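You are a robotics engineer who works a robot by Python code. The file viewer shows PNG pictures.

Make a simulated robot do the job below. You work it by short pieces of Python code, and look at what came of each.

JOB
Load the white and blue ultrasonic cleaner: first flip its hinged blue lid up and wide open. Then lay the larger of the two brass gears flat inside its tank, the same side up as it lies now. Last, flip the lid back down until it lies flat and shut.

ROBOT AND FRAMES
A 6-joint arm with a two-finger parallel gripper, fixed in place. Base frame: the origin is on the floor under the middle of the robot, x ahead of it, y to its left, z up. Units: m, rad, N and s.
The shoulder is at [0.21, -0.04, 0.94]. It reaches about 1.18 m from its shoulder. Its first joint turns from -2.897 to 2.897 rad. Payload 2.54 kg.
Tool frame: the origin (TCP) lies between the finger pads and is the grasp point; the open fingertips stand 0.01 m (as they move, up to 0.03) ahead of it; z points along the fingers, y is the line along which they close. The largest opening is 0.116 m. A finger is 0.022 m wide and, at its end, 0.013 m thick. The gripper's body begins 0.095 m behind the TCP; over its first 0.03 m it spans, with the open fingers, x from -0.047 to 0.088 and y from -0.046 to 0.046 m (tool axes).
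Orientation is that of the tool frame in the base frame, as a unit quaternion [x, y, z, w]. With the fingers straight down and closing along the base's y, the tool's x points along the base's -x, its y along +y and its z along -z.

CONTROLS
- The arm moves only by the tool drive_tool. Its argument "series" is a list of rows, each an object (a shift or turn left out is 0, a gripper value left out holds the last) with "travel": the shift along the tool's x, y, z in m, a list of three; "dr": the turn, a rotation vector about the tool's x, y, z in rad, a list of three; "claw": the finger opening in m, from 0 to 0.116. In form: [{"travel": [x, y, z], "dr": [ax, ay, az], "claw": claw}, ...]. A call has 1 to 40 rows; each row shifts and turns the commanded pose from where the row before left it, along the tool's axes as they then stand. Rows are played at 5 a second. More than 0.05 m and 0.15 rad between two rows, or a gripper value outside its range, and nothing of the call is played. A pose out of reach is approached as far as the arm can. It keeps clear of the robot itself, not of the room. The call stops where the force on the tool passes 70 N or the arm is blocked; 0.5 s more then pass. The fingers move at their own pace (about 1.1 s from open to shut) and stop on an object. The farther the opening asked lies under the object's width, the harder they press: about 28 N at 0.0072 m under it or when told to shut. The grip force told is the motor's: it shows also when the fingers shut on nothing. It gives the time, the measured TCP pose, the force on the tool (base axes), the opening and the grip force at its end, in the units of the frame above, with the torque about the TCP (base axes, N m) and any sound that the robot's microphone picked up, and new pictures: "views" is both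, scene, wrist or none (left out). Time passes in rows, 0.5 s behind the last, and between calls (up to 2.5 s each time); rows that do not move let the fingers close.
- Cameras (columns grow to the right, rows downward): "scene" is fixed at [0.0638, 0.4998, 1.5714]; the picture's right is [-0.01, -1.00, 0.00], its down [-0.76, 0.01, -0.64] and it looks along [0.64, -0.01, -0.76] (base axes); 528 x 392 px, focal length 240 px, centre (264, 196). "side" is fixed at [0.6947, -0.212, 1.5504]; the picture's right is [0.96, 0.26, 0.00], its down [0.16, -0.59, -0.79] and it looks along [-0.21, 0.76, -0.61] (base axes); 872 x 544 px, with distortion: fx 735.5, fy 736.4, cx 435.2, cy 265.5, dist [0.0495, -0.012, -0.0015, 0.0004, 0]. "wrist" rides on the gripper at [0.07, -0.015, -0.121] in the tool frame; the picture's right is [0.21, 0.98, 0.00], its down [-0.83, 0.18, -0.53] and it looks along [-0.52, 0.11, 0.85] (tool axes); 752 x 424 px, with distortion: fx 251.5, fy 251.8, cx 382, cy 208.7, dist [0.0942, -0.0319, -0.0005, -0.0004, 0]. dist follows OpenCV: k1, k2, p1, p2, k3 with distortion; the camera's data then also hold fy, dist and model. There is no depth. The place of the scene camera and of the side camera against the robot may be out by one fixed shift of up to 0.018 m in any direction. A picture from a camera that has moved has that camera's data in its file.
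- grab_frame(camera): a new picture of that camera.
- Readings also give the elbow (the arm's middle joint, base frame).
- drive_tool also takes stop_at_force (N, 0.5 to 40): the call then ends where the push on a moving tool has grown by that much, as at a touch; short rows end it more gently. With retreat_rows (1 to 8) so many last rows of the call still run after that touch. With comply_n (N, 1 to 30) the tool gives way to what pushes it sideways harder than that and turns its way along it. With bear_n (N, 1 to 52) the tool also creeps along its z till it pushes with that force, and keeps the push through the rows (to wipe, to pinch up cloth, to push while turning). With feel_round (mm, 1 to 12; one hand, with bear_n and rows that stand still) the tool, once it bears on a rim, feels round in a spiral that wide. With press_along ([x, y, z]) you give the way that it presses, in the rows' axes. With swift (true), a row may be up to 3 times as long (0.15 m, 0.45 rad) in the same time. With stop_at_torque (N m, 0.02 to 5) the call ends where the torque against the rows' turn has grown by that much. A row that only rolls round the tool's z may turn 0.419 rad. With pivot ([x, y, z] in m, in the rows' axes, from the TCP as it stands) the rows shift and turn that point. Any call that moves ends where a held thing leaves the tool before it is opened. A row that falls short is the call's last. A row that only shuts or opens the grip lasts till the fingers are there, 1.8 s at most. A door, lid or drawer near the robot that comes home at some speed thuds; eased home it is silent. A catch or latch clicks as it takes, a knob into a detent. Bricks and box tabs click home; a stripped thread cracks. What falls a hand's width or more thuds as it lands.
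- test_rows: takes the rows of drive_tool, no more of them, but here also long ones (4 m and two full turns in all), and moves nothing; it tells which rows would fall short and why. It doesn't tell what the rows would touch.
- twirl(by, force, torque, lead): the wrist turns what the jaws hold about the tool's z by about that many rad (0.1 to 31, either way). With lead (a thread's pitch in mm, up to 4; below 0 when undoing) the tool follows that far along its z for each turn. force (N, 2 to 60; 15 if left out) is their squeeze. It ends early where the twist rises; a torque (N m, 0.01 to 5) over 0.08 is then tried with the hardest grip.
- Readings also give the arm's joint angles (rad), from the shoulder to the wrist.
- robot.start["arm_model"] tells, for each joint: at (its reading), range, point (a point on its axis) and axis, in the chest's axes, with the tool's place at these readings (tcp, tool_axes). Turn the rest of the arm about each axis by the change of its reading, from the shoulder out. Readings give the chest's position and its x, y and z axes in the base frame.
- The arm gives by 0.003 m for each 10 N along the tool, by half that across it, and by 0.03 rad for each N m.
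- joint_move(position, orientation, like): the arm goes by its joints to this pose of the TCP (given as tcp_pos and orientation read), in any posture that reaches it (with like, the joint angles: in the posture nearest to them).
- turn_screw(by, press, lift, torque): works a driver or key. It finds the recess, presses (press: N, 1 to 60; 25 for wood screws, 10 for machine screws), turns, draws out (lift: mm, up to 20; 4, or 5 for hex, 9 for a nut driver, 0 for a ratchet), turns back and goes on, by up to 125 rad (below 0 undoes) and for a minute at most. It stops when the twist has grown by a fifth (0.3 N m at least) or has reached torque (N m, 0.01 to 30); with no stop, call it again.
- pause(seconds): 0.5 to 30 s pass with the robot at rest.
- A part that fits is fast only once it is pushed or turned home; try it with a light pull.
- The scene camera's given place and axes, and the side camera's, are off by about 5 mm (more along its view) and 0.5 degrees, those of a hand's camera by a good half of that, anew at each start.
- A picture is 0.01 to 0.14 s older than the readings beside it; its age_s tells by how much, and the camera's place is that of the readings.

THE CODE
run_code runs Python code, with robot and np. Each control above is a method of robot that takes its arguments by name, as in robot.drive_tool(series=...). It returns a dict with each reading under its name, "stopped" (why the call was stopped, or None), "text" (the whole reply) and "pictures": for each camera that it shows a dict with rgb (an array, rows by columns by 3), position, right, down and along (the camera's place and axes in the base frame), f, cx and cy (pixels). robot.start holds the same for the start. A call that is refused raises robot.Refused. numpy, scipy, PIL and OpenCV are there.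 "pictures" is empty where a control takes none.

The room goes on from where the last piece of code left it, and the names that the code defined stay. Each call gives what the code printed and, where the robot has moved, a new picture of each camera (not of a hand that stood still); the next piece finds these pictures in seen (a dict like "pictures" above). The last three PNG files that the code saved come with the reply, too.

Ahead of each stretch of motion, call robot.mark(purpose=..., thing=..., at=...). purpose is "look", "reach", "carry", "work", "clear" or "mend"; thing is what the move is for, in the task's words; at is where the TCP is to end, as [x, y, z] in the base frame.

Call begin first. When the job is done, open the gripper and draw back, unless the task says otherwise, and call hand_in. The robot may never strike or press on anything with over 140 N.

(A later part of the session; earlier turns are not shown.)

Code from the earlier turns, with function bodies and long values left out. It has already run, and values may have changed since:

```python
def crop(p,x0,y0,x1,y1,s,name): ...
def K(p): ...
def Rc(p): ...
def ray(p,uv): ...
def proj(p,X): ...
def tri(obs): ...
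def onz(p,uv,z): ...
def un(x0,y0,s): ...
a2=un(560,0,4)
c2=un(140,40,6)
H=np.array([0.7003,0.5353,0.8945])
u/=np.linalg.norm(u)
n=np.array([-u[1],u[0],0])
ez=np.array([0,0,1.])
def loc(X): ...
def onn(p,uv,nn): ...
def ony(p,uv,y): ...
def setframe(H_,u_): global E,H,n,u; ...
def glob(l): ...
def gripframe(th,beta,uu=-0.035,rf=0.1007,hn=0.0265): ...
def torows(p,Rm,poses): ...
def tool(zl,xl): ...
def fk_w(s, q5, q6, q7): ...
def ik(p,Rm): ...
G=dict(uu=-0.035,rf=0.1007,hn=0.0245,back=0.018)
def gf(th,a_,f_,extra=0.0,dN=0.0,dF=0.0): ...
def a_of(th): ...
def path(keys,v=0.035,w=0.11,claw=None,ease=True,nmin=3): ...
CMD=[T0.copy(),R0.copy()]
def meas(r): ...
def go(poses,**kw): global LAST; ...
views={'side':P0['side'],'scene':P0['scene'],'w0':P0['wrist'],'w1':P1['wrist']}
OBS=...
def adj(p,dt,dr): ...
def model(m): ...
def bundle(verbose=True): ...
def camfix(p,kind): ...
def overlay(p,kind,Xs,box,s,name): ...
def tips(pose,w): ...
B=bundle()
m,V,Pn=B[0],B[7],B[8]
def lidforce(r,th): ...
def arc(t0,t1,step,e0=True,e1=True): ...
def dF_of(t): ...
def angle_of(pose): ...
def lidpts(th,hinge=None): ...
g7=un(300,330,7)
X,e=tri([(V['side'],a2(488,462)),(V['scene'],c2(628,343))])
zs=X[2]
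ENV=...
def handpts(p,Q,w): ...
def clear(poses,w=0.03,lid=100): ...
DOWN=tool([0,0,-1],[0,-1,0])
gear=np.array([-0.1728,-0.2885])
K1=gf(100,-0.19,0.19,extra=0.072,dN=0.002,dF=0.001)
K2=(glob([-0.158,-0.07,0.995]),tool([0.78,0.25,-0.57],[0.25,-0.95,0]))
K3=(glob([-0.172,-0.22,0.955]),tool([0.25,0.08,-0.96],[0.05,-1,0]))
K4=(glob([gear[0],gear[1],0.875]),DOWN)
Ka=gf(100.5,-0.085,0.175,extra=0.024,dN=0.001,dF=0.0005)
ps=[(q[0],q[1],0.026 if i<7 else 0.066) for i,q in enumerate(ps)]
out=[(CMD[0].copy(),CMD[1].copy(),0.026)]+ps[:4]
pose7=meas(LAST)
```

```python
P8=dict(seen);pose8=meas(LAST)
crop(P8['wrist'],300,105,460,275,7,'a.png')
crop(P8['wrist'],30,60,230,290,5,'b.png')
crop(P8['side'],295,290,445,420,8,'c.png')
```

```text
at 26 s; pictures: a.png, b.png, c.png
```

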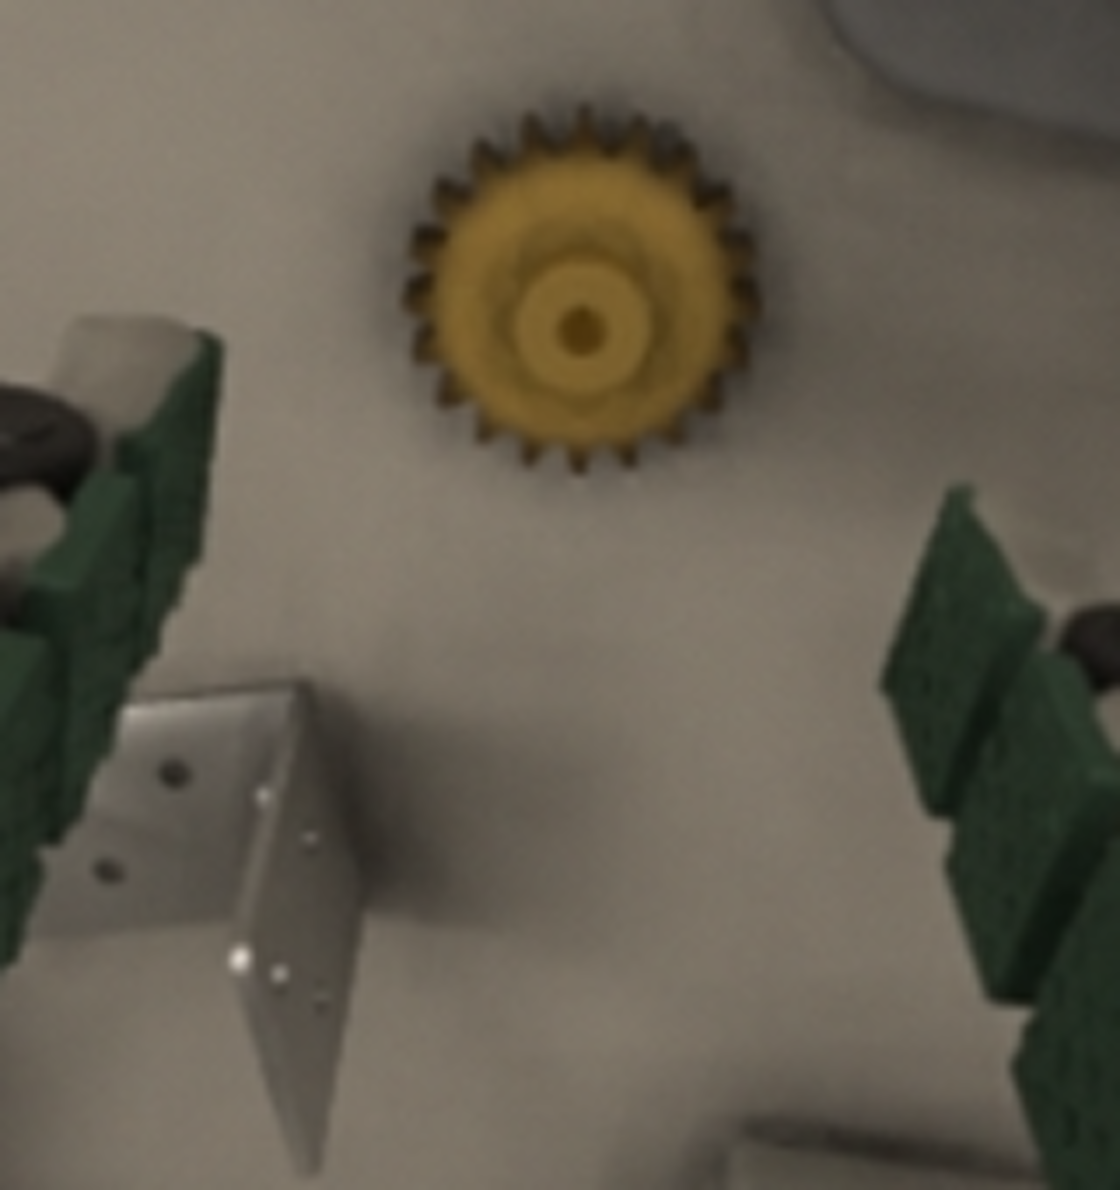

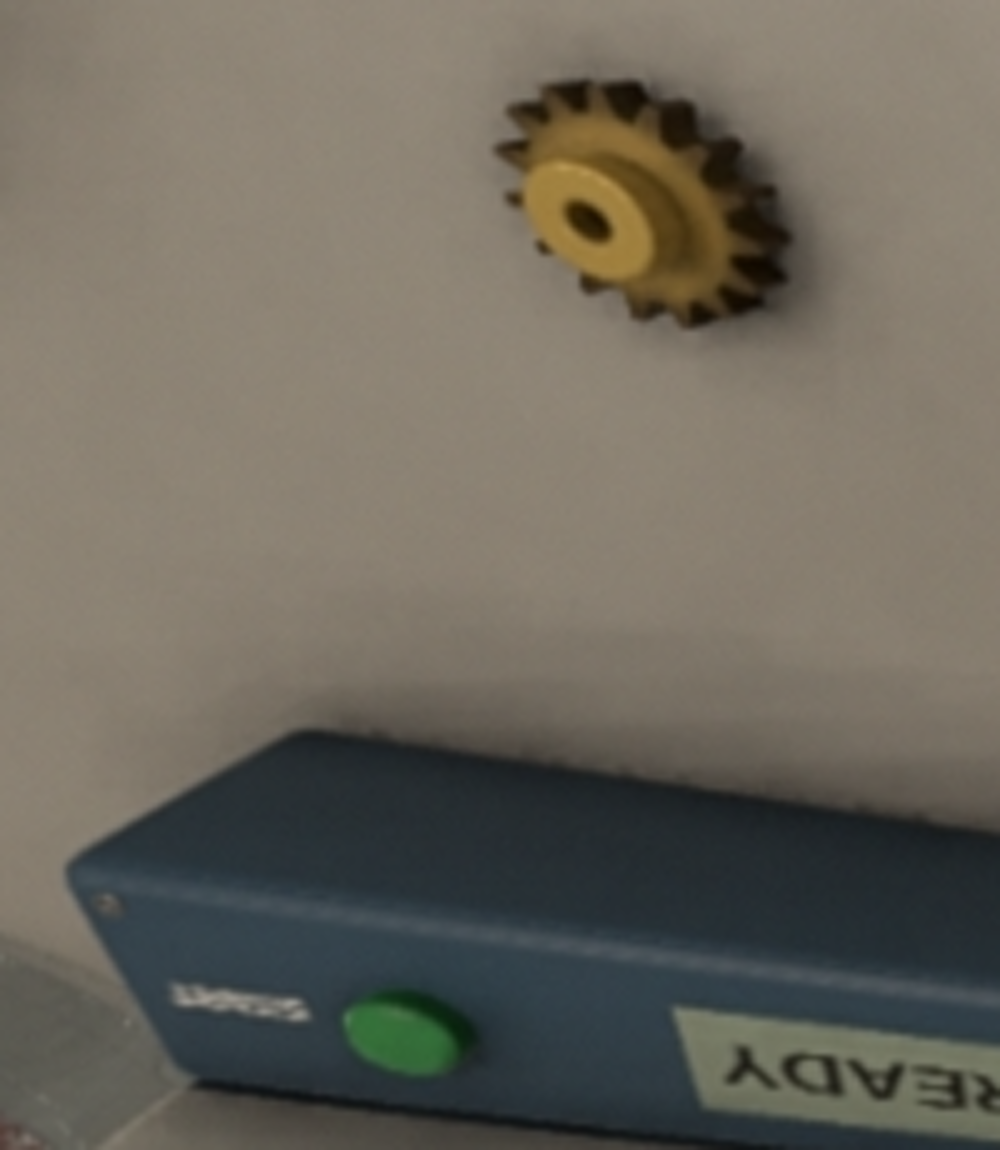

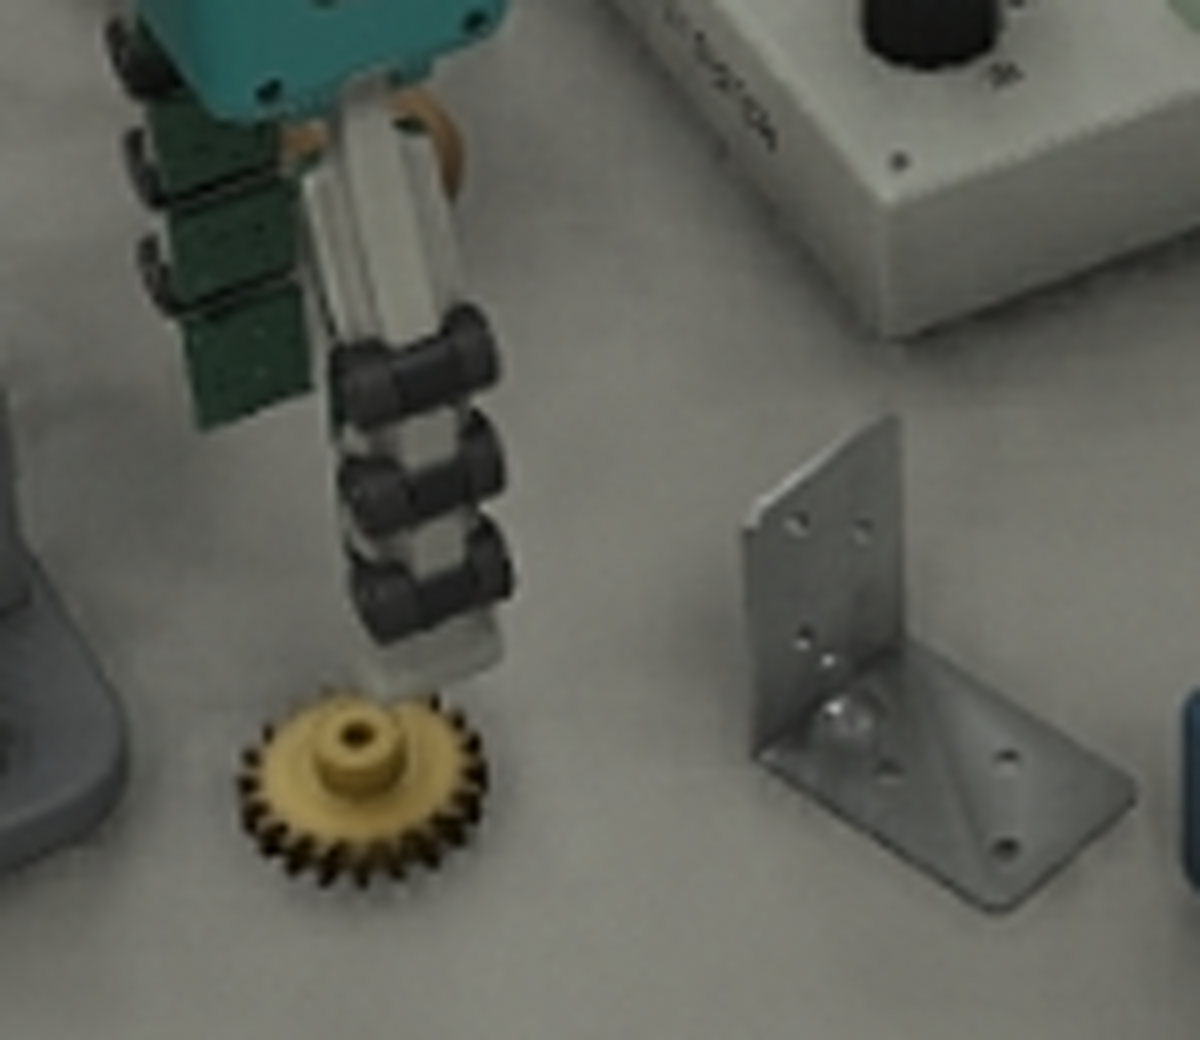

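```python
w8=un(300,105,7);w8b=un(30,60,5);s8=un(295,290,8)
views['w8']=P8['wrist']
OBS=[o for o in OBS if not(o[0] in('gearbig','gearsm') and o[1]=='side')]
OBS+=[('gearbig','side',s8(355,736),.4),('gearsm','side',g7(679,968),.4),('gearbig','w8',w8(581,331),.5),('gearsm','w8',w8b(589,221),.6),('btn','w8',w8b(402,1040),.8),('scrFR','w8',w8b(107,906),.8),('dspFR','w8',w8b(672,1008),.8),('dspBR','w8',w8b(703,1108),.8),
 ('brHole','w8',w8(174,773),.5),('brHole','side',s8(887,769),.5),('brCorner','w8',w8(302,682),.8),('brCorner','side',s8(754,758),.8),('knob','w8',(434,327),1.5)]
B_old=B;H_old=H.copy()
B8=bundle();V8,Pn8=B8[7],B8[8]
for k in('gearbig','gearsm','brHole','brCorner','baseFR','baseFL','hL','hingeL'):print(k,loc(Pn8[k]))
gc=Pn8['gearbig']
def zat(cam,uv,r=0.0):
    o,d=ray(cam,uv);t=((gc-o)[:2]@d[:2])/(d[:2]@d[:2]);t+=r/np.linalg.norm(d[:2]);return (o+d*t)[2]
# gear radius from the wrist picture
for z in(0.784,0.787):print('dia',np.linalg.norm(onz(V8['w8'],w8(402,296),z)-onz(V8['w8'],w8(764,300),z)),loc((onz(V8['w8'],w8(402,296),z)+onz(V8['w8'],w8(764,300),z))/2))
print('disc top z',zat(V8['side'],s8(360,776)),'near tooth bottom z',zat(V8['side'],s8(363,888),-0.0225),'far tooth top',zat(V8['side'],g7(283,313),0.0225))
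for sx,sy,wu,su in[(1,1,w8(957,484),s8(201,431)),(-1,1,w8(880,686),s8(311,387))]:
    X,e=tri([(V8['w8'],wu),(V8['side'],su)]);print('tip',pose8[1].T@(X-pose8[0]),e)
```

```text
model [ 0.7044  0.535   0.8992 -0.7847  0.0843 -0.1196 -0.0045  0.0011  0.0351
  0.1022  0.0291  0.0502]
sd [0.001  0.0009 0.0011 0.0032 0.0004 0.0009 0.0009 0.0008 0.0004 0.0008
 0.0009 0.0005]
shift [ 0.0032 -0.0052  0.0041] side [ 0.0005 -0.0012 -0.0023  0.0052  0.0029 -0.0052] scene [ 0.0004  0.0007  0.001  -0.0013 -0.0016 -0.0051] he [ 0.0004  0.0006 -0.0014 -0.0069 -0.0017  0.0046] finger [0.0102 0.0013 0.0299]
rms 0.4937506748022861
   finger w1 [1.0113 2.4202]
gearbig [-0.1724 -0.2892  0.7948]
gearsm [-0.0006 -0.2862  0.7949]
brHole [-0.1294 -0.2062  0.782 ]
brCorner [-0.1455 -0.2246  0.78  ]
baseFR [ 0.0858 -0.1718  0.7835]
baseFL [-0.0848 -0.1713  0.7832]
hL [-0.0338 -0.1017  0.9268]
hingeL [-0.0504  0.0005  0.8992]
dia 0.044558123524426195 [-0.1726 -0.2894  0.784 ]
dia 0.04392818435106459 [-0.1723 -0.2904  0.787 ]
disc top z 0.7843876001241582 near tooth bottom z 0.7799641674198509 far tooth top 0.7859715096909344
tip [0.0114 0.0347 0.0302] [np.float64(0.00013470487929538336), np.float64(0.00013470487929568144)]
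tip [-0.0094  0.0335  0.0279] [np.float64(0.00023973260345414184), np.float64(0.00023973260345419592)]
at 26 s; pictures: none, as the robot has not moved
```

```python
B=B8
gear=np.array([-0.1724,-0.2893])
CMD[0],CMD[1]=pose8[0].copy(),pose8[1].copy()
GG=(glob([gear[0],gear[1],0.8175]),DOWN)
robot.mark(purpose='reach',thing='the larger brass gear',at=GG[0].tolist())
ps=path([tuple(CMD),GG],v=0.016,claw=0.028)
r=go(ps)
```

```text
stopped None | tcp loc [-0.1726 -0.2883  0.8173] err [-0.0002  0.001  -0.0002] rot err [0.0008 0.0018 0.0017]
 F loc [0.283 0.141 6.3  ] T [0.0001 0.0566 0.06  ] w 0.0277 0.1 q [-1.243, 0.354, 0.0, 2.41, -0.002, 1.569, 0.456]
["joints allow a turn about the tool's z of: [2.443, -3.316]"]
at 28 s; pictures: scene, wrist, side
```

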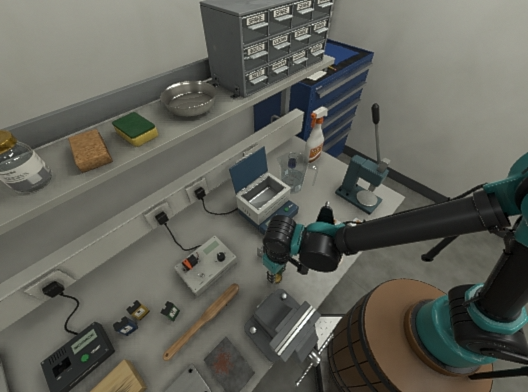

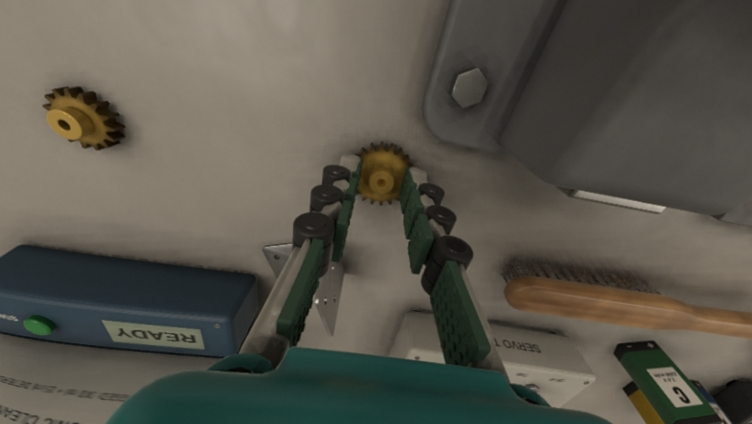

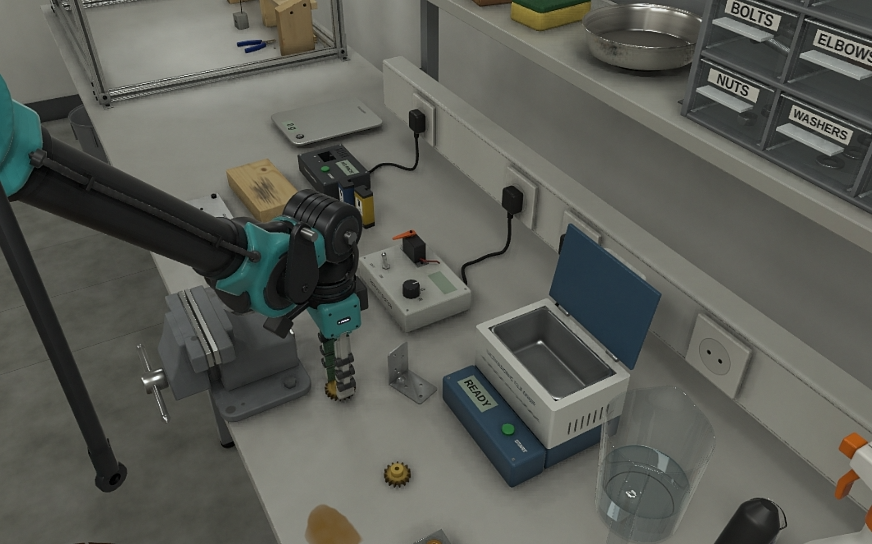

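```python
P9=dict(seen);pose9=meas(LAST)
Xs=tips(pose9,LAST['gripper_width'])+[gc]
overlay(P9['wrist'],'wrist',Xs,(320,115,450,235),8,'a.png')
overlay(P9['side'],'side',Xs,(300,330,380,415),10,'b.png')
print(pose9[1].T@(gc-pose9[0]))
```

```text
[ 0.0009 -0.0003  0.0225]
at 28 s; pictures: a.png, b.png
```

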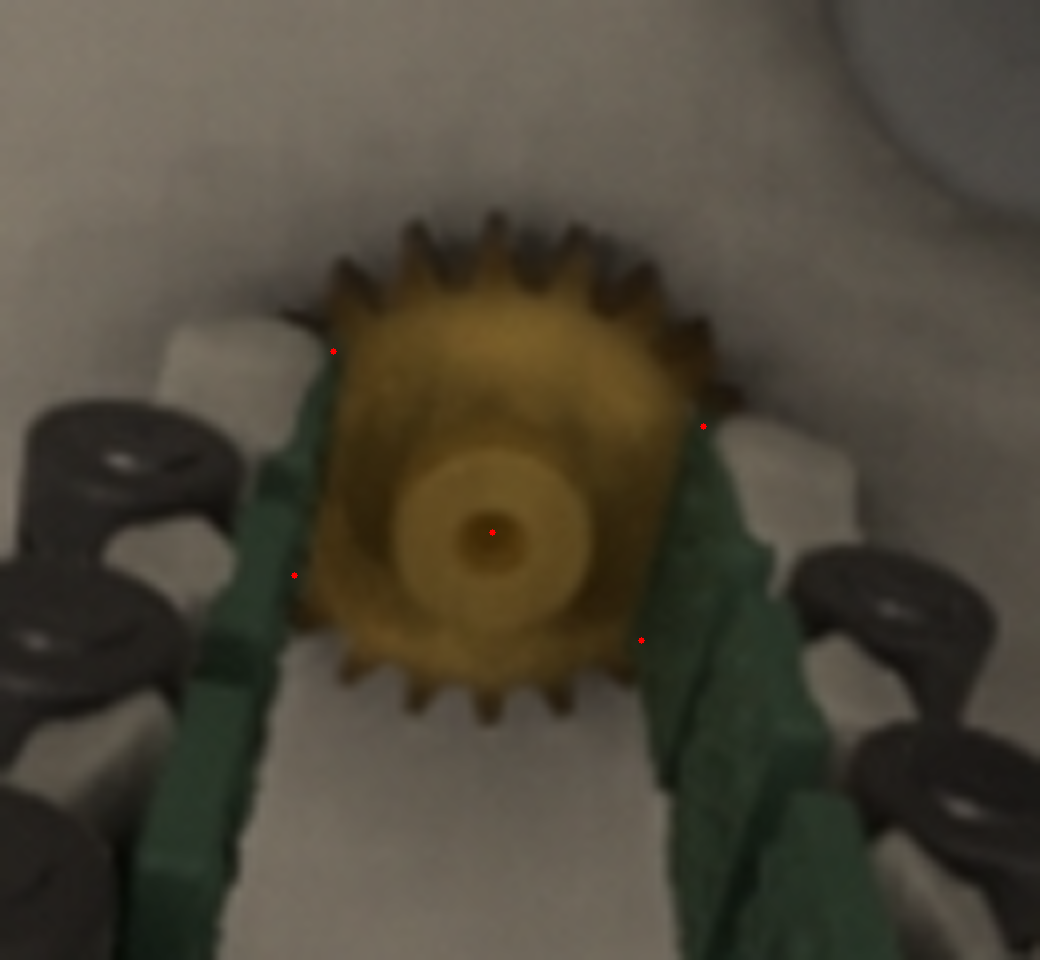

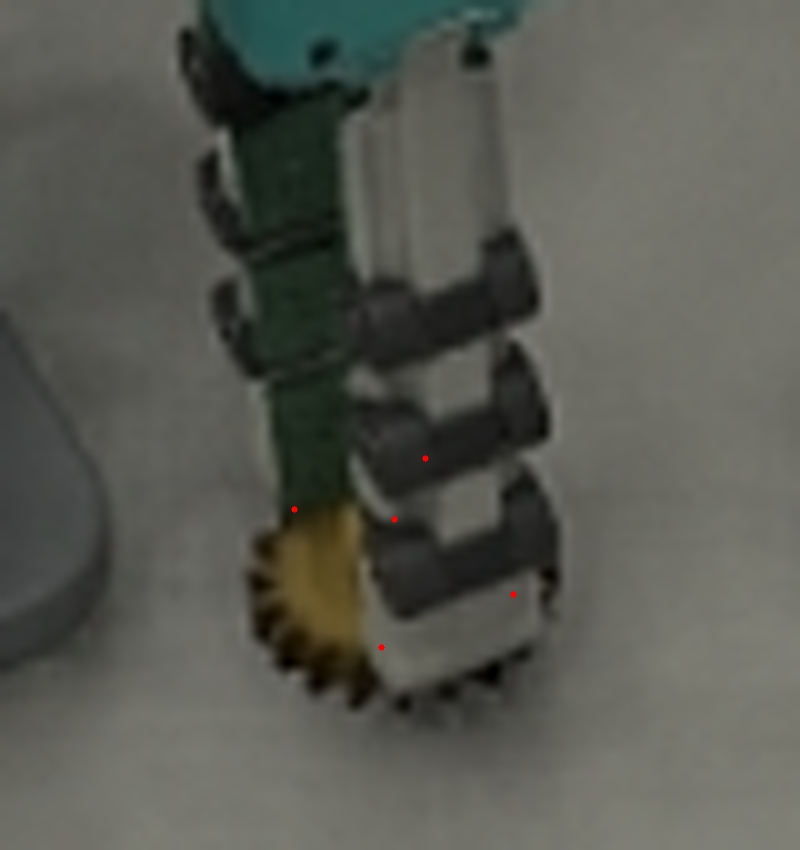

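```python
GG2=(glob([gear[0],gear[1]-0.0005,0.8197]),DOWN)
r=go([(GG2[0],DOWN,0.028),(GG2[0],DOWN,0.008),(GG2[0],DOWN,0.008),(GG2[0],DOWN,0.008)])
pose10=meas(r)
```

```text
stopped None | tcp loc [-0.1728 -0.2888  0.8177] err [-0.0004  0.001  -0.002 ] rot err [-0.0015 -0.0037  0.001 ]
 F loc [-0.071 -0.212  0.9  ] T [-0.0353  0.0213  0.    ] w 0.0158 20.1 q [-1.243, 0.353, 0.0, 2.409, 0.0, 1.571, 0.456]
['mean force: [0.04, -0.22, 0.13]', "joints allow a turn about the tool's z of: [2.443, -3.316]"]
at 29 s; pictures: scene, wrist, side
```

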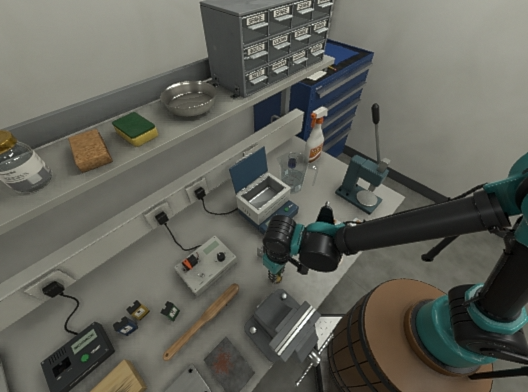

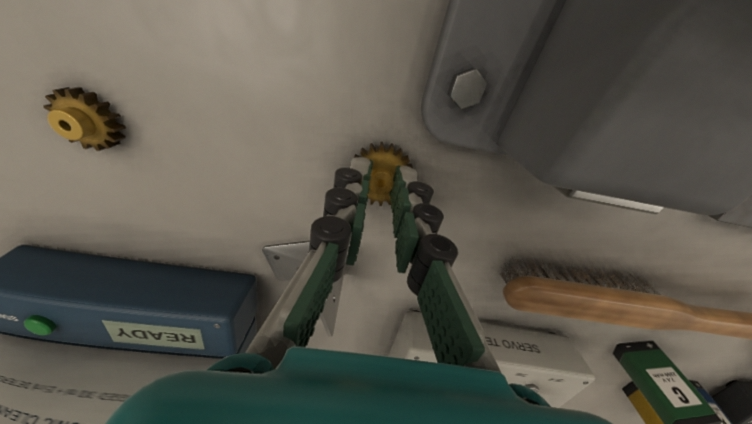

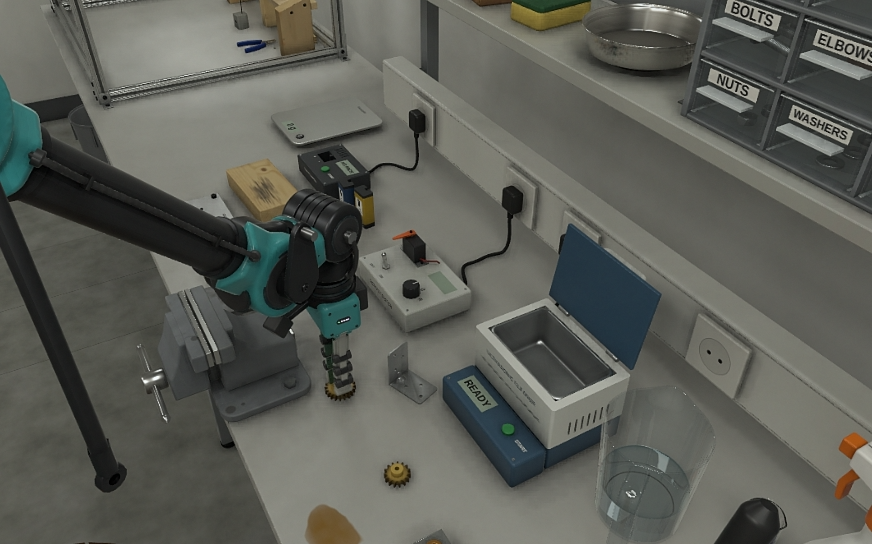

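```python
CMD[0],CMD[1]=pose10[0].copy(),pose10[1].copy()
TK=np.array([-0.005,-0.065])
keys=[tuple(CMD),(glob([-0.168,-0.284,0.87]),DOWN),(glob([-0.125,-0.225,0.935]),DOWN),(glob([-0.055,-0.135,0.957]),DOWN),(glob([-0.012,-0.073,0.951]),DOWN),(glob([TK[0],TK[1],0.925]),DOWN)]
ps=path(keys,v=0.026)
for q in ps:print(loc(q[0])-[0,0,0.038])
clear(ps+[(glob([TK[0],TK[1],0.87]),DOWN,0.03)],w=0.016)
robot.mark(purpose='carry',thing="the larger brass gear into the cleaner's tank",at=glob([TK[0],TK[1],0.871]).tolist())
```

```text
[-0.1727 -0.2887  0.7866]
[-0.172  -0.288   0.8005]
[-0.1697 -0.2858  0.8211]
[-0.1648 -0.2801  0.844 ]
[-0.1559 -0.2679  0.863 ]
[-0.1451 -0.2527  0.8785]
[-0.133  -0.2359  0.8911]
[-0.1195 -0.2178  0.9001]
[-0.1052 -0.1994  0.907 ]
[-0.0905 -0.1809  0.9126]
[-0.0756 -0.1621  0.9166]
[-0.0609 -0.1429  0.9188]
[-0.0467 -0.1232  0.9188]
[-0.0331 -0.1031  0.9178]
[-0.0195 -0.0831  0.9156]
[-0.0089 -0.0692  0.907 ]
[-0.006  -0.066   0.8938]
[-0.005 -0.065  0.887]
{'shelf': (0.034, 17), 'cab': (0.044, 16), 'bracket': (0.042, 4), 'visebase': (0.03, 0), 'anvil': (0.033, 0), 'front': (0.045, 18), 'wallF': (0.025, 18), 'wallB': (0.033, 18), 'wallL': (0.031, 18), 'wallR': (0.041, 18), 'lid': (0.026, 18)} max q6 1.573 rows 19
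at 29 s; pictures: none, as the robot has not moved
```

```python
r=go(ps);pose11=meas(r)
```

```text
stopped None | tcp loc [-0.0037 -0.0647  0.9249] err [ 0.0013  0.0003 -0.0001] rot err [-0.0015 -0.0037  0.001 ]
 F loc [-0.1418 -0.2826 -1.    ] T [ 0.007  -0.0212  0.    ] w 0.0158 20.3 q [-0.873, 0.532, 0.0, 1.965, 0.0, 1.571, 0.086]
["joints allow a turn about the tool's z of: [2.793, -2.967]"]
at 33 s; pictures: scene, wrist, side
```

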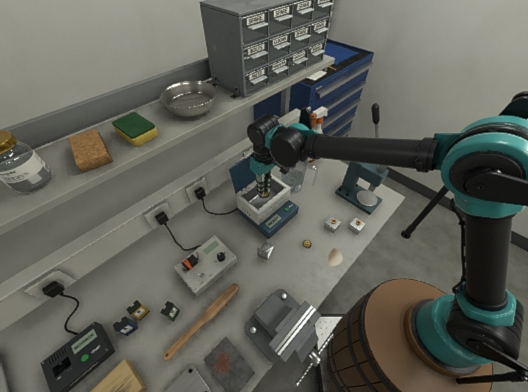

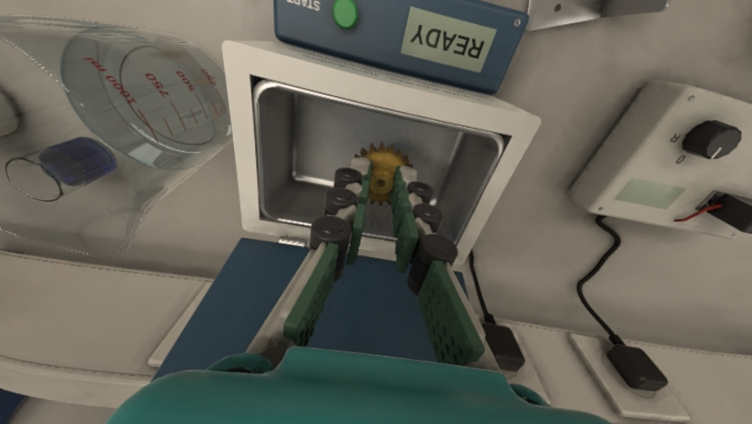

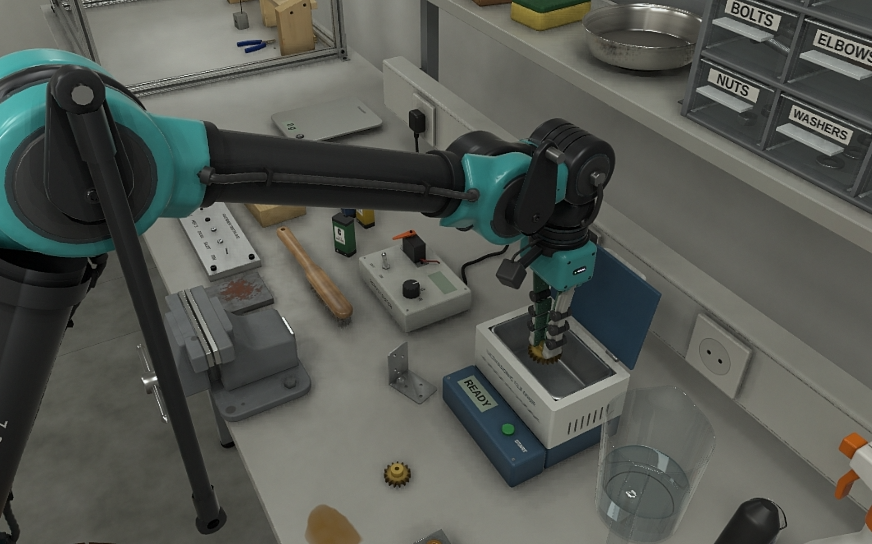

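```python
zs_=list(np.arange(0.920,0.8795,-0.005))+list(np.arange(0.878,0.860,-0.0015))
r=go([(glob([TK[0],TK[1]+0.001,z]),DOWN) for z in zs_],stop_at_force=3.5);pose12=meas(r)
```

```text
stopped stopped in row 17: the force on the tool changed by as much as was asked; the commanded pose now lies on the row's line, as far along as the tool got | tcp loc [-0.0046 -0.0634  0.8721] err [0.0004 0.0006 0.0121] rot err [-0.0015 -0.0037  0.001 ]
 F loc [ 0.1418  0.2826 -1.3   ] T [0.0142 0.0141 0.02  ] w 0.0158 20.3 q [-0.874, 0.588, 0.0, 2.077, 0.0, 1.571, 0.087]
["joints allow a turn about the tool's z of: [2.793, -2.967]", "stopped in row 17: the force on the tool changed by as much as was asked; the commanded pose now lies on the row's line, as far along as the tool got"]
at 37 s; pictures: scene, wrist, side
```

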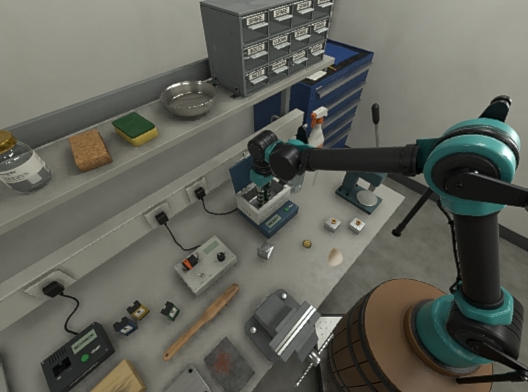

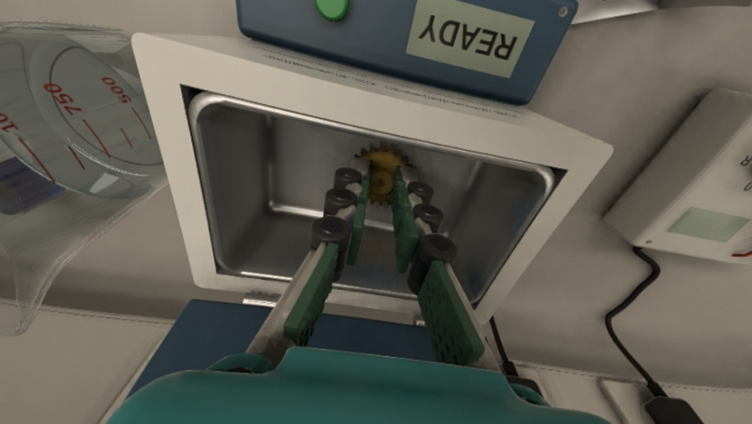

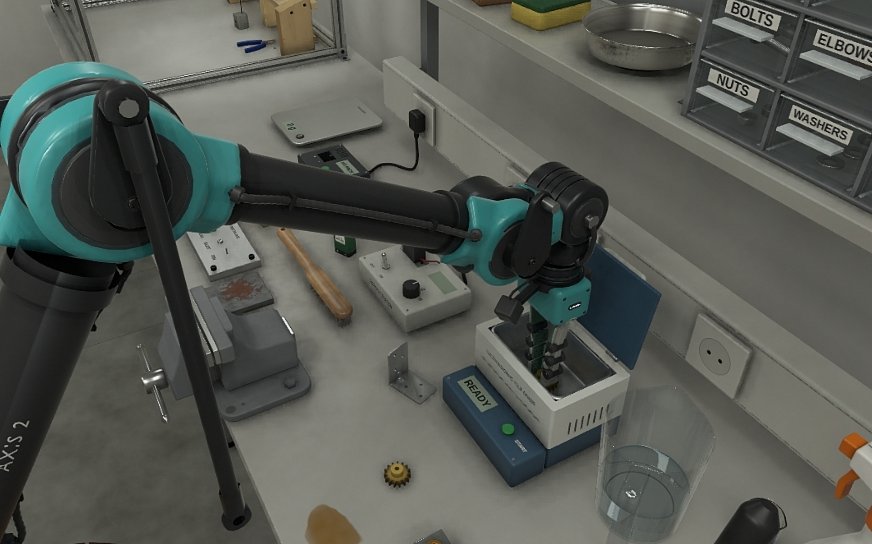

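```python
G.update(rf=0.1016,hn=0.0275,back=0.017)
GO=gf(100,a_of(100),0.17)
Kb=gf(100,-0.12,0.18,extra=0.040,dN=0.001)
K1=gf(100,-0.19,0.19,extra=0.074,dN=0.002,dF=0.001)
p0=CMD[0].copy();l0=loc(p0)
keysA=[(p0-[0,0,0.001],DOWN),(glob([l0[0],l0[1]-0.002,0.915]),DOWN),(glob([-0.035,-0.075,0.962]),tool([0.25,0.05,-0.97],[0,-1,0])),
  (glob([-0.105,-0.066,0.995]),tool([0.66,0.20,-0.72],[0.15,-1,0])),(glob([-0.142,-0.012,1.012]),tool([0.90,0.24,-0.36],[0.2,-1,0.05])),K1,Kb]
psA=path(keysA,v=0.026,w=0.11,claw=0.028)
for q in psA: print(loc(q[0]+.03*q[1][:,2]),ik(q[0],q[1])['q'],loc(ik(q[0],q[1])['Wc']))
clear(psA);clear([GO],w=0.028)
```

```text
[-0.0046 -0.0635  0.8482] [-0.8746  0.0013  1.5709  0.0877] [-0.0042 -0.0634  1.1232]
[-0.0048 -0.064   0.8625] [-0.8723  0.008   1.5717  0.0852] [-0.0026 -0.0636  1.1375]
[-0.0046 -0.0653  0.8839] [-0.8746  0.0019  1.571   0.0878] [-0.0041 -0.0652  1.1589]
[-0.0101 -0.069   0.907 ] [-0.9136 -0.0751  1.5658  0.1287] [-0.0304 -0.073   1.1812]
[-0.0208 -0.0727  0.9244] [-0.9717 -0.1806  1.5691  0.1848] [-0.0693 -0.0823  1.195 ]
[-0.0298 -0.0733  0.9355] [-1.0257 -0.2856  1.5819  0.2271] [-0.1058 -0.0887  1.1994]
[-0.0396 -0.0721  0.9445] [-1.0779 -0.388   1.6013  0.2524] [-0.1416 -0.0939  1.199 ]
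[-0.0515 -0.0701  0.9528] [-1.1293 -0.4865  1.6243  0.2617] [-0.1774 -0.0993  1.1956]
[-0.0644 -0.0671  0.9604] [-1.178  -0.5818  1.6481  0.2574] [-0.2118 -0.105   1.1895]
[-0.0767 -0.0634  0.9675] [-1.2225 -0.6766  1.6716  0.2444] [-0.2437 -0.1107  1.1809]
[-0.0868 -0.0591  0.9746] [-1.2613 -0.7741  1.695   0.2287] [-0.272  -0.116   1.1697]
[-0.0966 -0.0506  0.9818] [-1.2941 -0.8748  1.7208  0.2125] [-0.2989 -0.1161  1.1561]
[-0.1059 -0.0378  0.9887] [-1.3188 -0.9766  1.7518  0.189 ] [-0.3242 -0.1089  1.1401]
[-0.1127 -0.0228  0.995 ] [-1.3334 -1.0766  1.7888  0.1514] [-0.3455 -0.0948  1.1224]
[-0.1151 -0.0075  1.0003] [-1.3368 -1.1706  1.8312  0.0963] [-0.3607 -0.0751  1.1039]
[-0.1108  0.0112  1.0046] [-1.3254 -1.2555  1.8715  0.0244] [-0.3669 -0.047   1.086 ]
[-0.0998  0.0325  1.0079] [-1.3018 -1.3237  1.9021 -0.0433] [-0.3633 -0.0138  1.0715]
[-0.0817  0.0418  1.0066] [-1.2746 -1.3558  1.9289 -0.0744] [-0.3492  0.009   1.0616]
[-0.0683  0.0434  1.0023] [-1.2575 -1.3592  1.936  -0.0771] [-0.3366  0.0171  1.0563]
[-0.0615  0.0434  1.0001] [-1.2494 -1.3617  1.9392 -0.0793] [-0.3303  0.0201  1.0533]
{'shelf': (0.036, 2), 'cab': (0.049, 2), 'front': (0.049, 0), 'wallF': (0.026, 1), 'wallB': (0.031, 0), 'wallL': (0.032, 0), 'wallR': (0.042, 1), 'lid': (0.008, 19)} max q6 1.939 rows 20
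{'lid': (0.009, 0)} max q6 1.947 rows 1
at 37 s; pictures: none, as the robot has not moved
```

```python
UP=(glob([-0.012,-0.069,0.937]),tool([0.07,0.015,-1],[0,-1,0]))
robot.mark(purpose='clear',thing='the larger brass gear in the tank',at=UP[0].tolist())
pr=p0-[0,0,0.0008]
ps=[(pr,DOWN,None),(pr,DOWN,0.028)]+path([(pr,DOWN),(glob([l0[0],l0[1]-0.002,0.905]),DOWN),UP],v=0.022,claw=0.028)
r=go(ps);pose13=meas(r)
```

```text
stopped None | tcp loc [-0.011  -0.0696  0.9377] err [ 0.001  -0.0006  0.0007] rot err [-0.002   0.0017 -0.0025]
 F loc [ 0.141 -0.283 -0.2  ] T [ 0.0141 -0.0142 -0.04  ] w 0.0281 0.0 q [-0.908, 0.511, 0.0, 1.946, -0.068, 1.564, 0.122]
["joints allow a turn about the tool's z of: [2.793, -3.142]"]
at 40 s; pictures: scene, wrist, side
```

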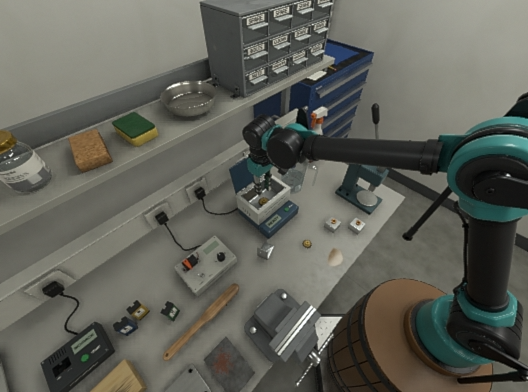

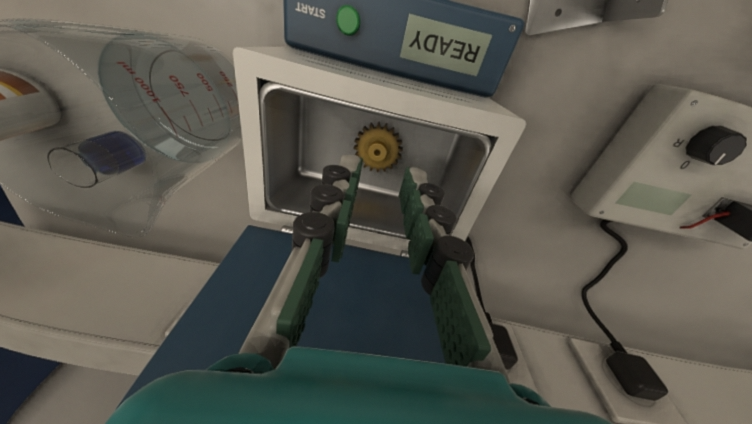

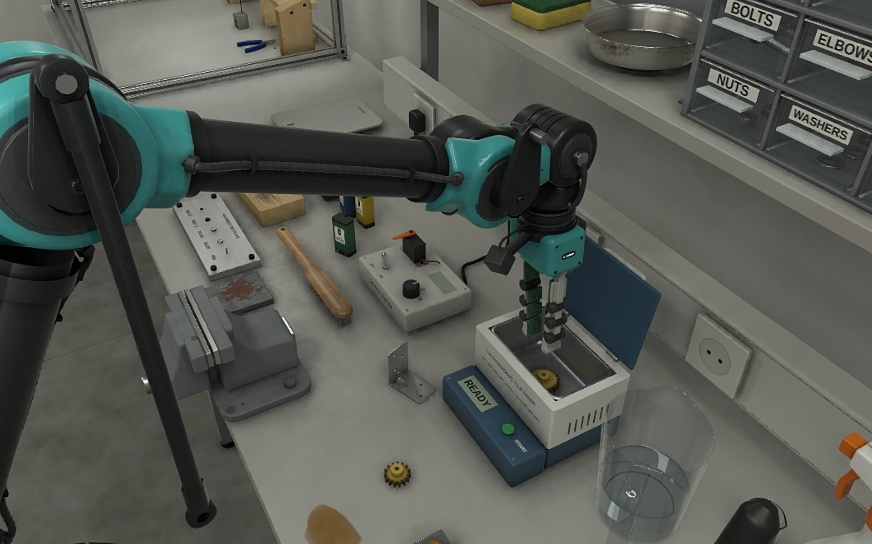

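```python
P13=dict(seen)
CMD[0],CMD[1]=pose13[0].copy(),pose13[1].copy()
K1=gf(100,-0.17,0.19,extra=0.068,dN=0.002,dF=0.001)
keysA=[tuple(CMD),(glob([-0.04,-0.075,0.967]),tool([0.27,0.06,-0.96],[0,-1,0])),
  (glob([-0.105,-0.066,0.995]),tool([0.66,0.20,-0.72],[0.15,-1,0])),(glob([-0.139,-0.008,1.012]),tool([0.91,0.22,-0.34],[0.2,-1,0.05])),K1]
psA=path(keysA,v=0.026,w=0.11,claw=0.028)
for q in psA[-7:]: print(loc(q[0]+.03*q[1][:,2]))
clear(psA)
robot.mark(purpose='reach',thing="handle of the open blue lid",at=GO[0].tolist())
r=go(psA);pose14=meas(r)
```

```text
[-0.0993 -0.0441  0.9859]
[-0.1063 -0.0301  0.9926]
[-0.111  -0.0134  0.9986]
[-0.1102  0.0047  1.0029]
[-0.1005  0.0226  1.0055]
[-0.0925  0.034   1.0067]
[-0.0884  0.0397  1.0072]
{'shelf': (0.042, 13), 'wallF': (0.028, 0), 'wallB': (0.045, 0), 'wallL': (0.034, 1), 'lid': (0.006, 14)} max q6 1.925 rows 16
stopped None | tcp loc [-0.1173  0.0345  1.0137] err [ 0.0002 -0.0013  0.0002] rot err [ 0.0013  0.0033 -0.0032]
 F loc [-0.7781 -0.2111  0.4   ] T [-0.0141  0.0142  0.01  ] w 0.0281 0.0 q [-1.283, 1.021, 0.0, 1.84, -1.339, 1.925, -0.059]
["joints allow a turn about the tool's z of: [2.967, -2.793]"]
at 43 s; pictures: scene, wrist, side
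```

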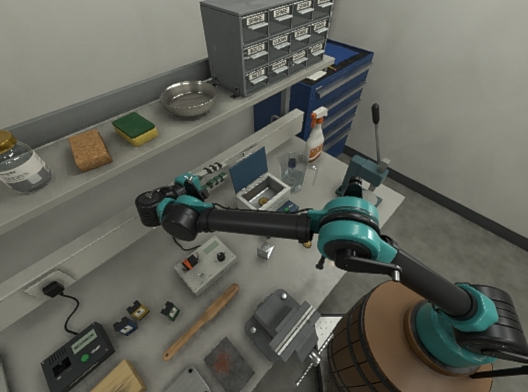

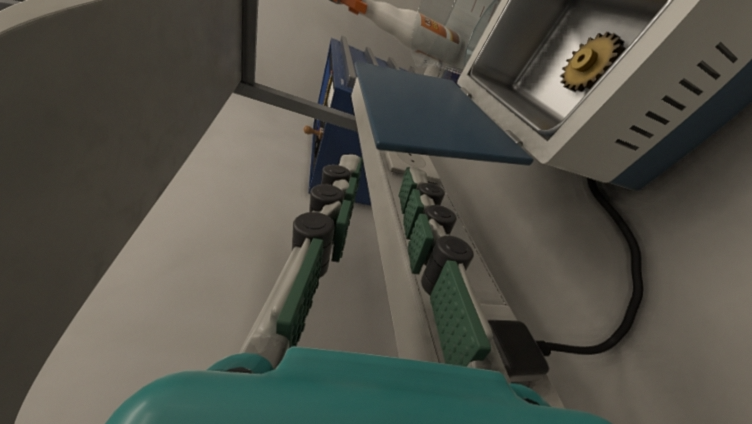

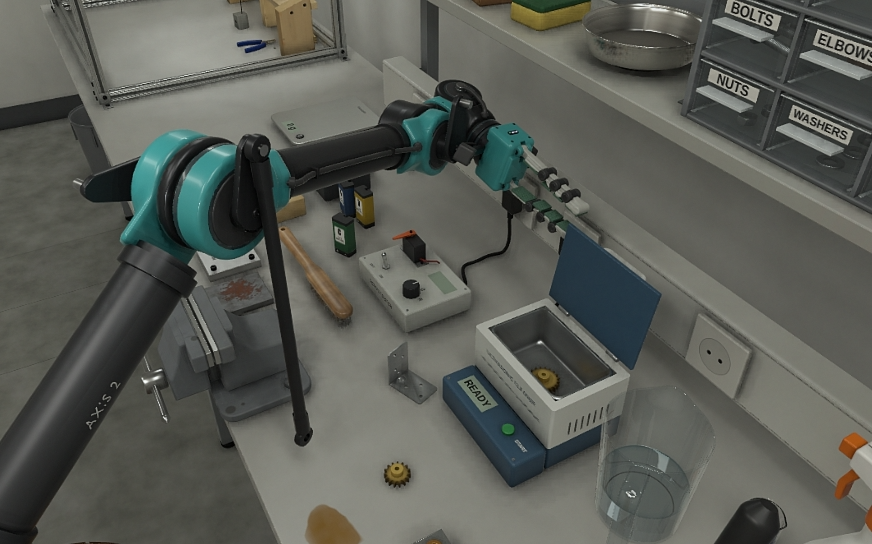

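```python
P14=dict(seen)
CMD[0],CMD[1]=pose14[0].copy(),pose14[1].copy()
Kb=gf(100,-0.10,0.178,extra=0.032,dN=0.002)
ps=path([tuple(CMD),Kb,GO],v=0.016,w=0.06,claw=0.024)
clear(ps)
r=go(ps);pose15=meas(r)
t=np.radians(100);N=n*np.sin(t)+ez*np.cos(t);F=-n*np.cos(t)+ez*np.sin(t)
d=pose15[0]+G['back']*pose15[1][:,2]-H;print(d@u,d@F,d@N)
```

```text
{'shelf': (0.045, 0), 'lid': (0.008, 0)} max q6 1.949 rows 8
stopped None | tcp loc [-0.052   0.0449  0.9977] err [-0.0002  0.0007 -0.0003] rot err [ 0.0005 -0.0063  0.0036]
 F loc [0.2122 0.0704 0.1   ] T [ 0.0141 -0.      0.    ] w 0.0241 0.1 q [-1.203, 1.052, 0.0, 1.876, -1.386, 1.943, -0.096]
["joints allow a turn about the tool's z of: [2.967, -2.793]"]
-0.035259003505360924 0.10153827024152093 0.028315930162266318
at 45 s; pictures: scene, wrist, side
```

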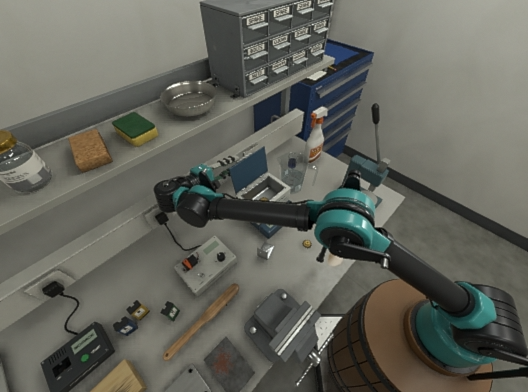

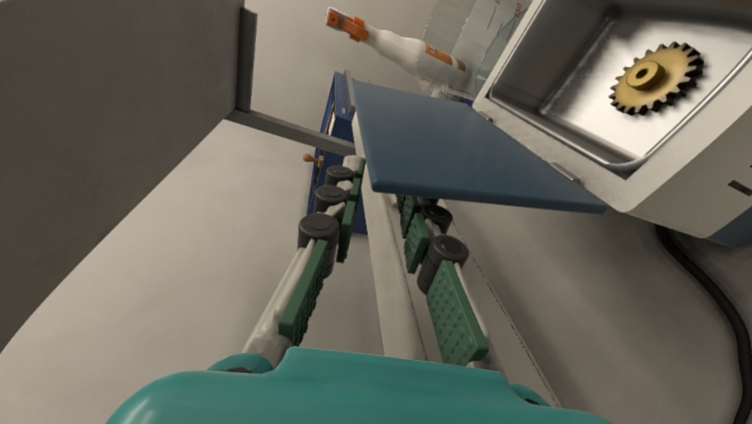

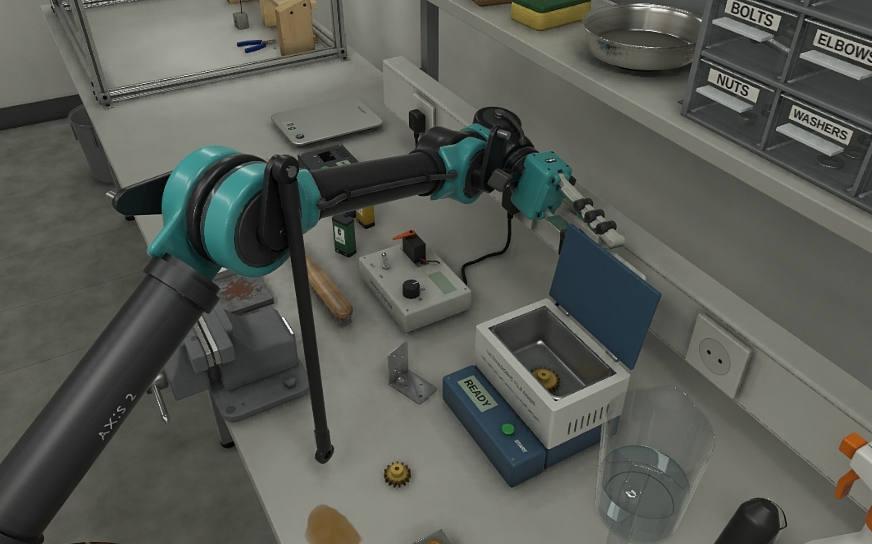

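```python
r=go([(GO[0],GO[1],0.004)]*3);pose16=meas(r);lidforce(r,100)
d=pose16[0]+G['back']*pose16[1][:,2]-H;print(d@u,d@F,d@N)
```

```text
stopped None | tcp loc [-0.0521  0.0449  0.9979] err [-0.0003  0.0007 -0.0001] rot err [ 0.0093 -0.0035  0.0039]
 F loc [0.1426 0.8483 0.4   ] T [ 0.0917 -0.1345 -0.02  ] w 0.0087 19.9 q [-1.203, 1.049, 0.0, 1.878, -1.384, 1.941, -0.089]
['mean force: [0.54, 0.28, 0.1]', "joints allow a turn about the tool's z of: [2.967, -2.793]"]
force u,F,N 0.14258535933136018 0.5412346356099372 0.7659859558245996
-0.03540870058896018 0.10170023838620461 0.02831916941279892
at 47 s; pictures: scene, wrist, side
```

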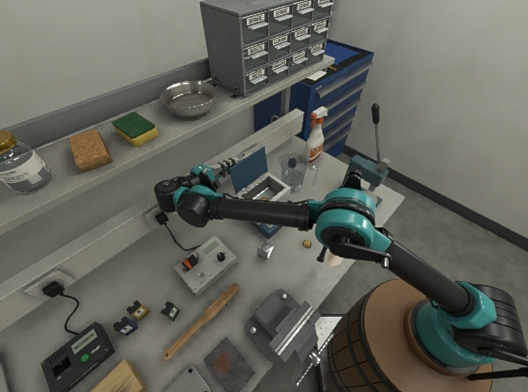

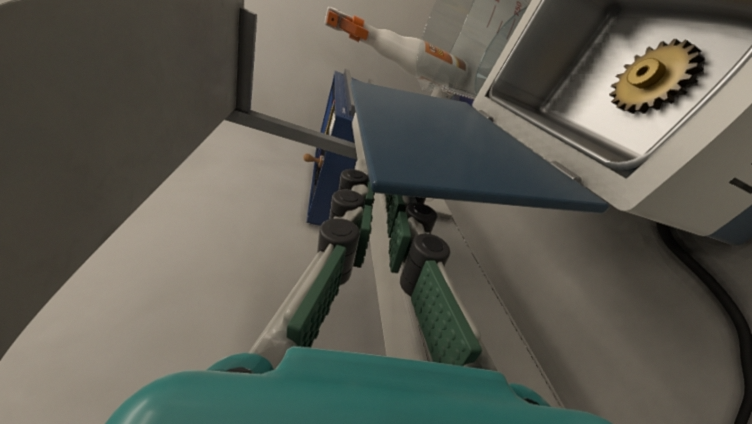

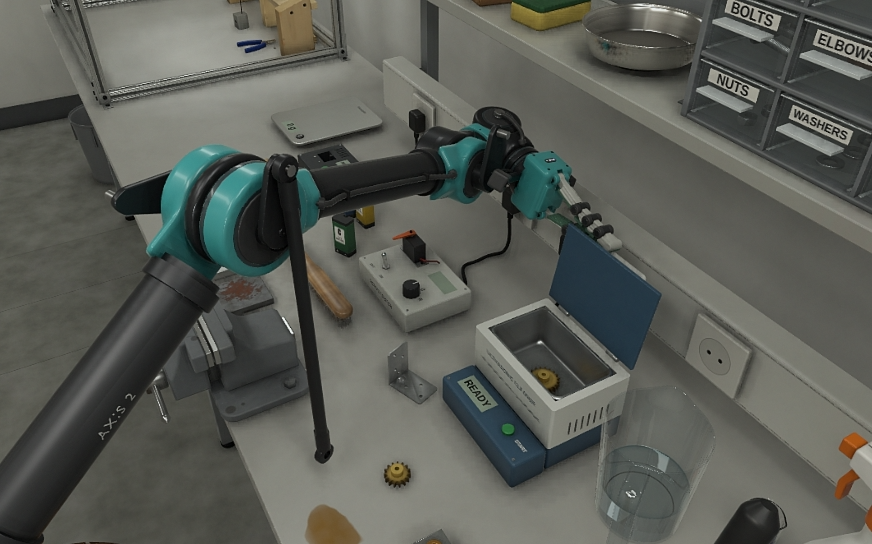

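```python
def dF_of(t): return np.interp(t,[0,20,80,100],[0,-0.0003,-0.0003,0])
robot.mark(purpose='work',thing="flip the cleaner's blue lid down and shut",at=gf(0,a_of(0),0.17)[0].tolist())
r=go(arc(100,5,4));lidforce(r,5);print(angle_of(meas(r)))
```

```text
stopped None | tcp loc [-0.0526 -0.102   0.9377] err [-0.0009 -0.0006 -0.0001] rot err [ 0.0093 -0.0025 -0.0059]
 F loc [-2.8304 -1.4103  0.7   ] T [ 0.1272 -0.085  -0.17  ] w 0.0093 19.7 q [-1.302, 0.826, 0.0, 2.356, -1.464, 1.93, 1.532]
["joints allow a turn about the tool's z of: [1.396, -4.538]"]
force u,F,N -2.830364689836091 1.4659740591848185 0.5744177750785895
(np.float64(4.881278688395923), np.float64(0.10581786101546549))
at 52 s; pictures: scene, wrist, side
```

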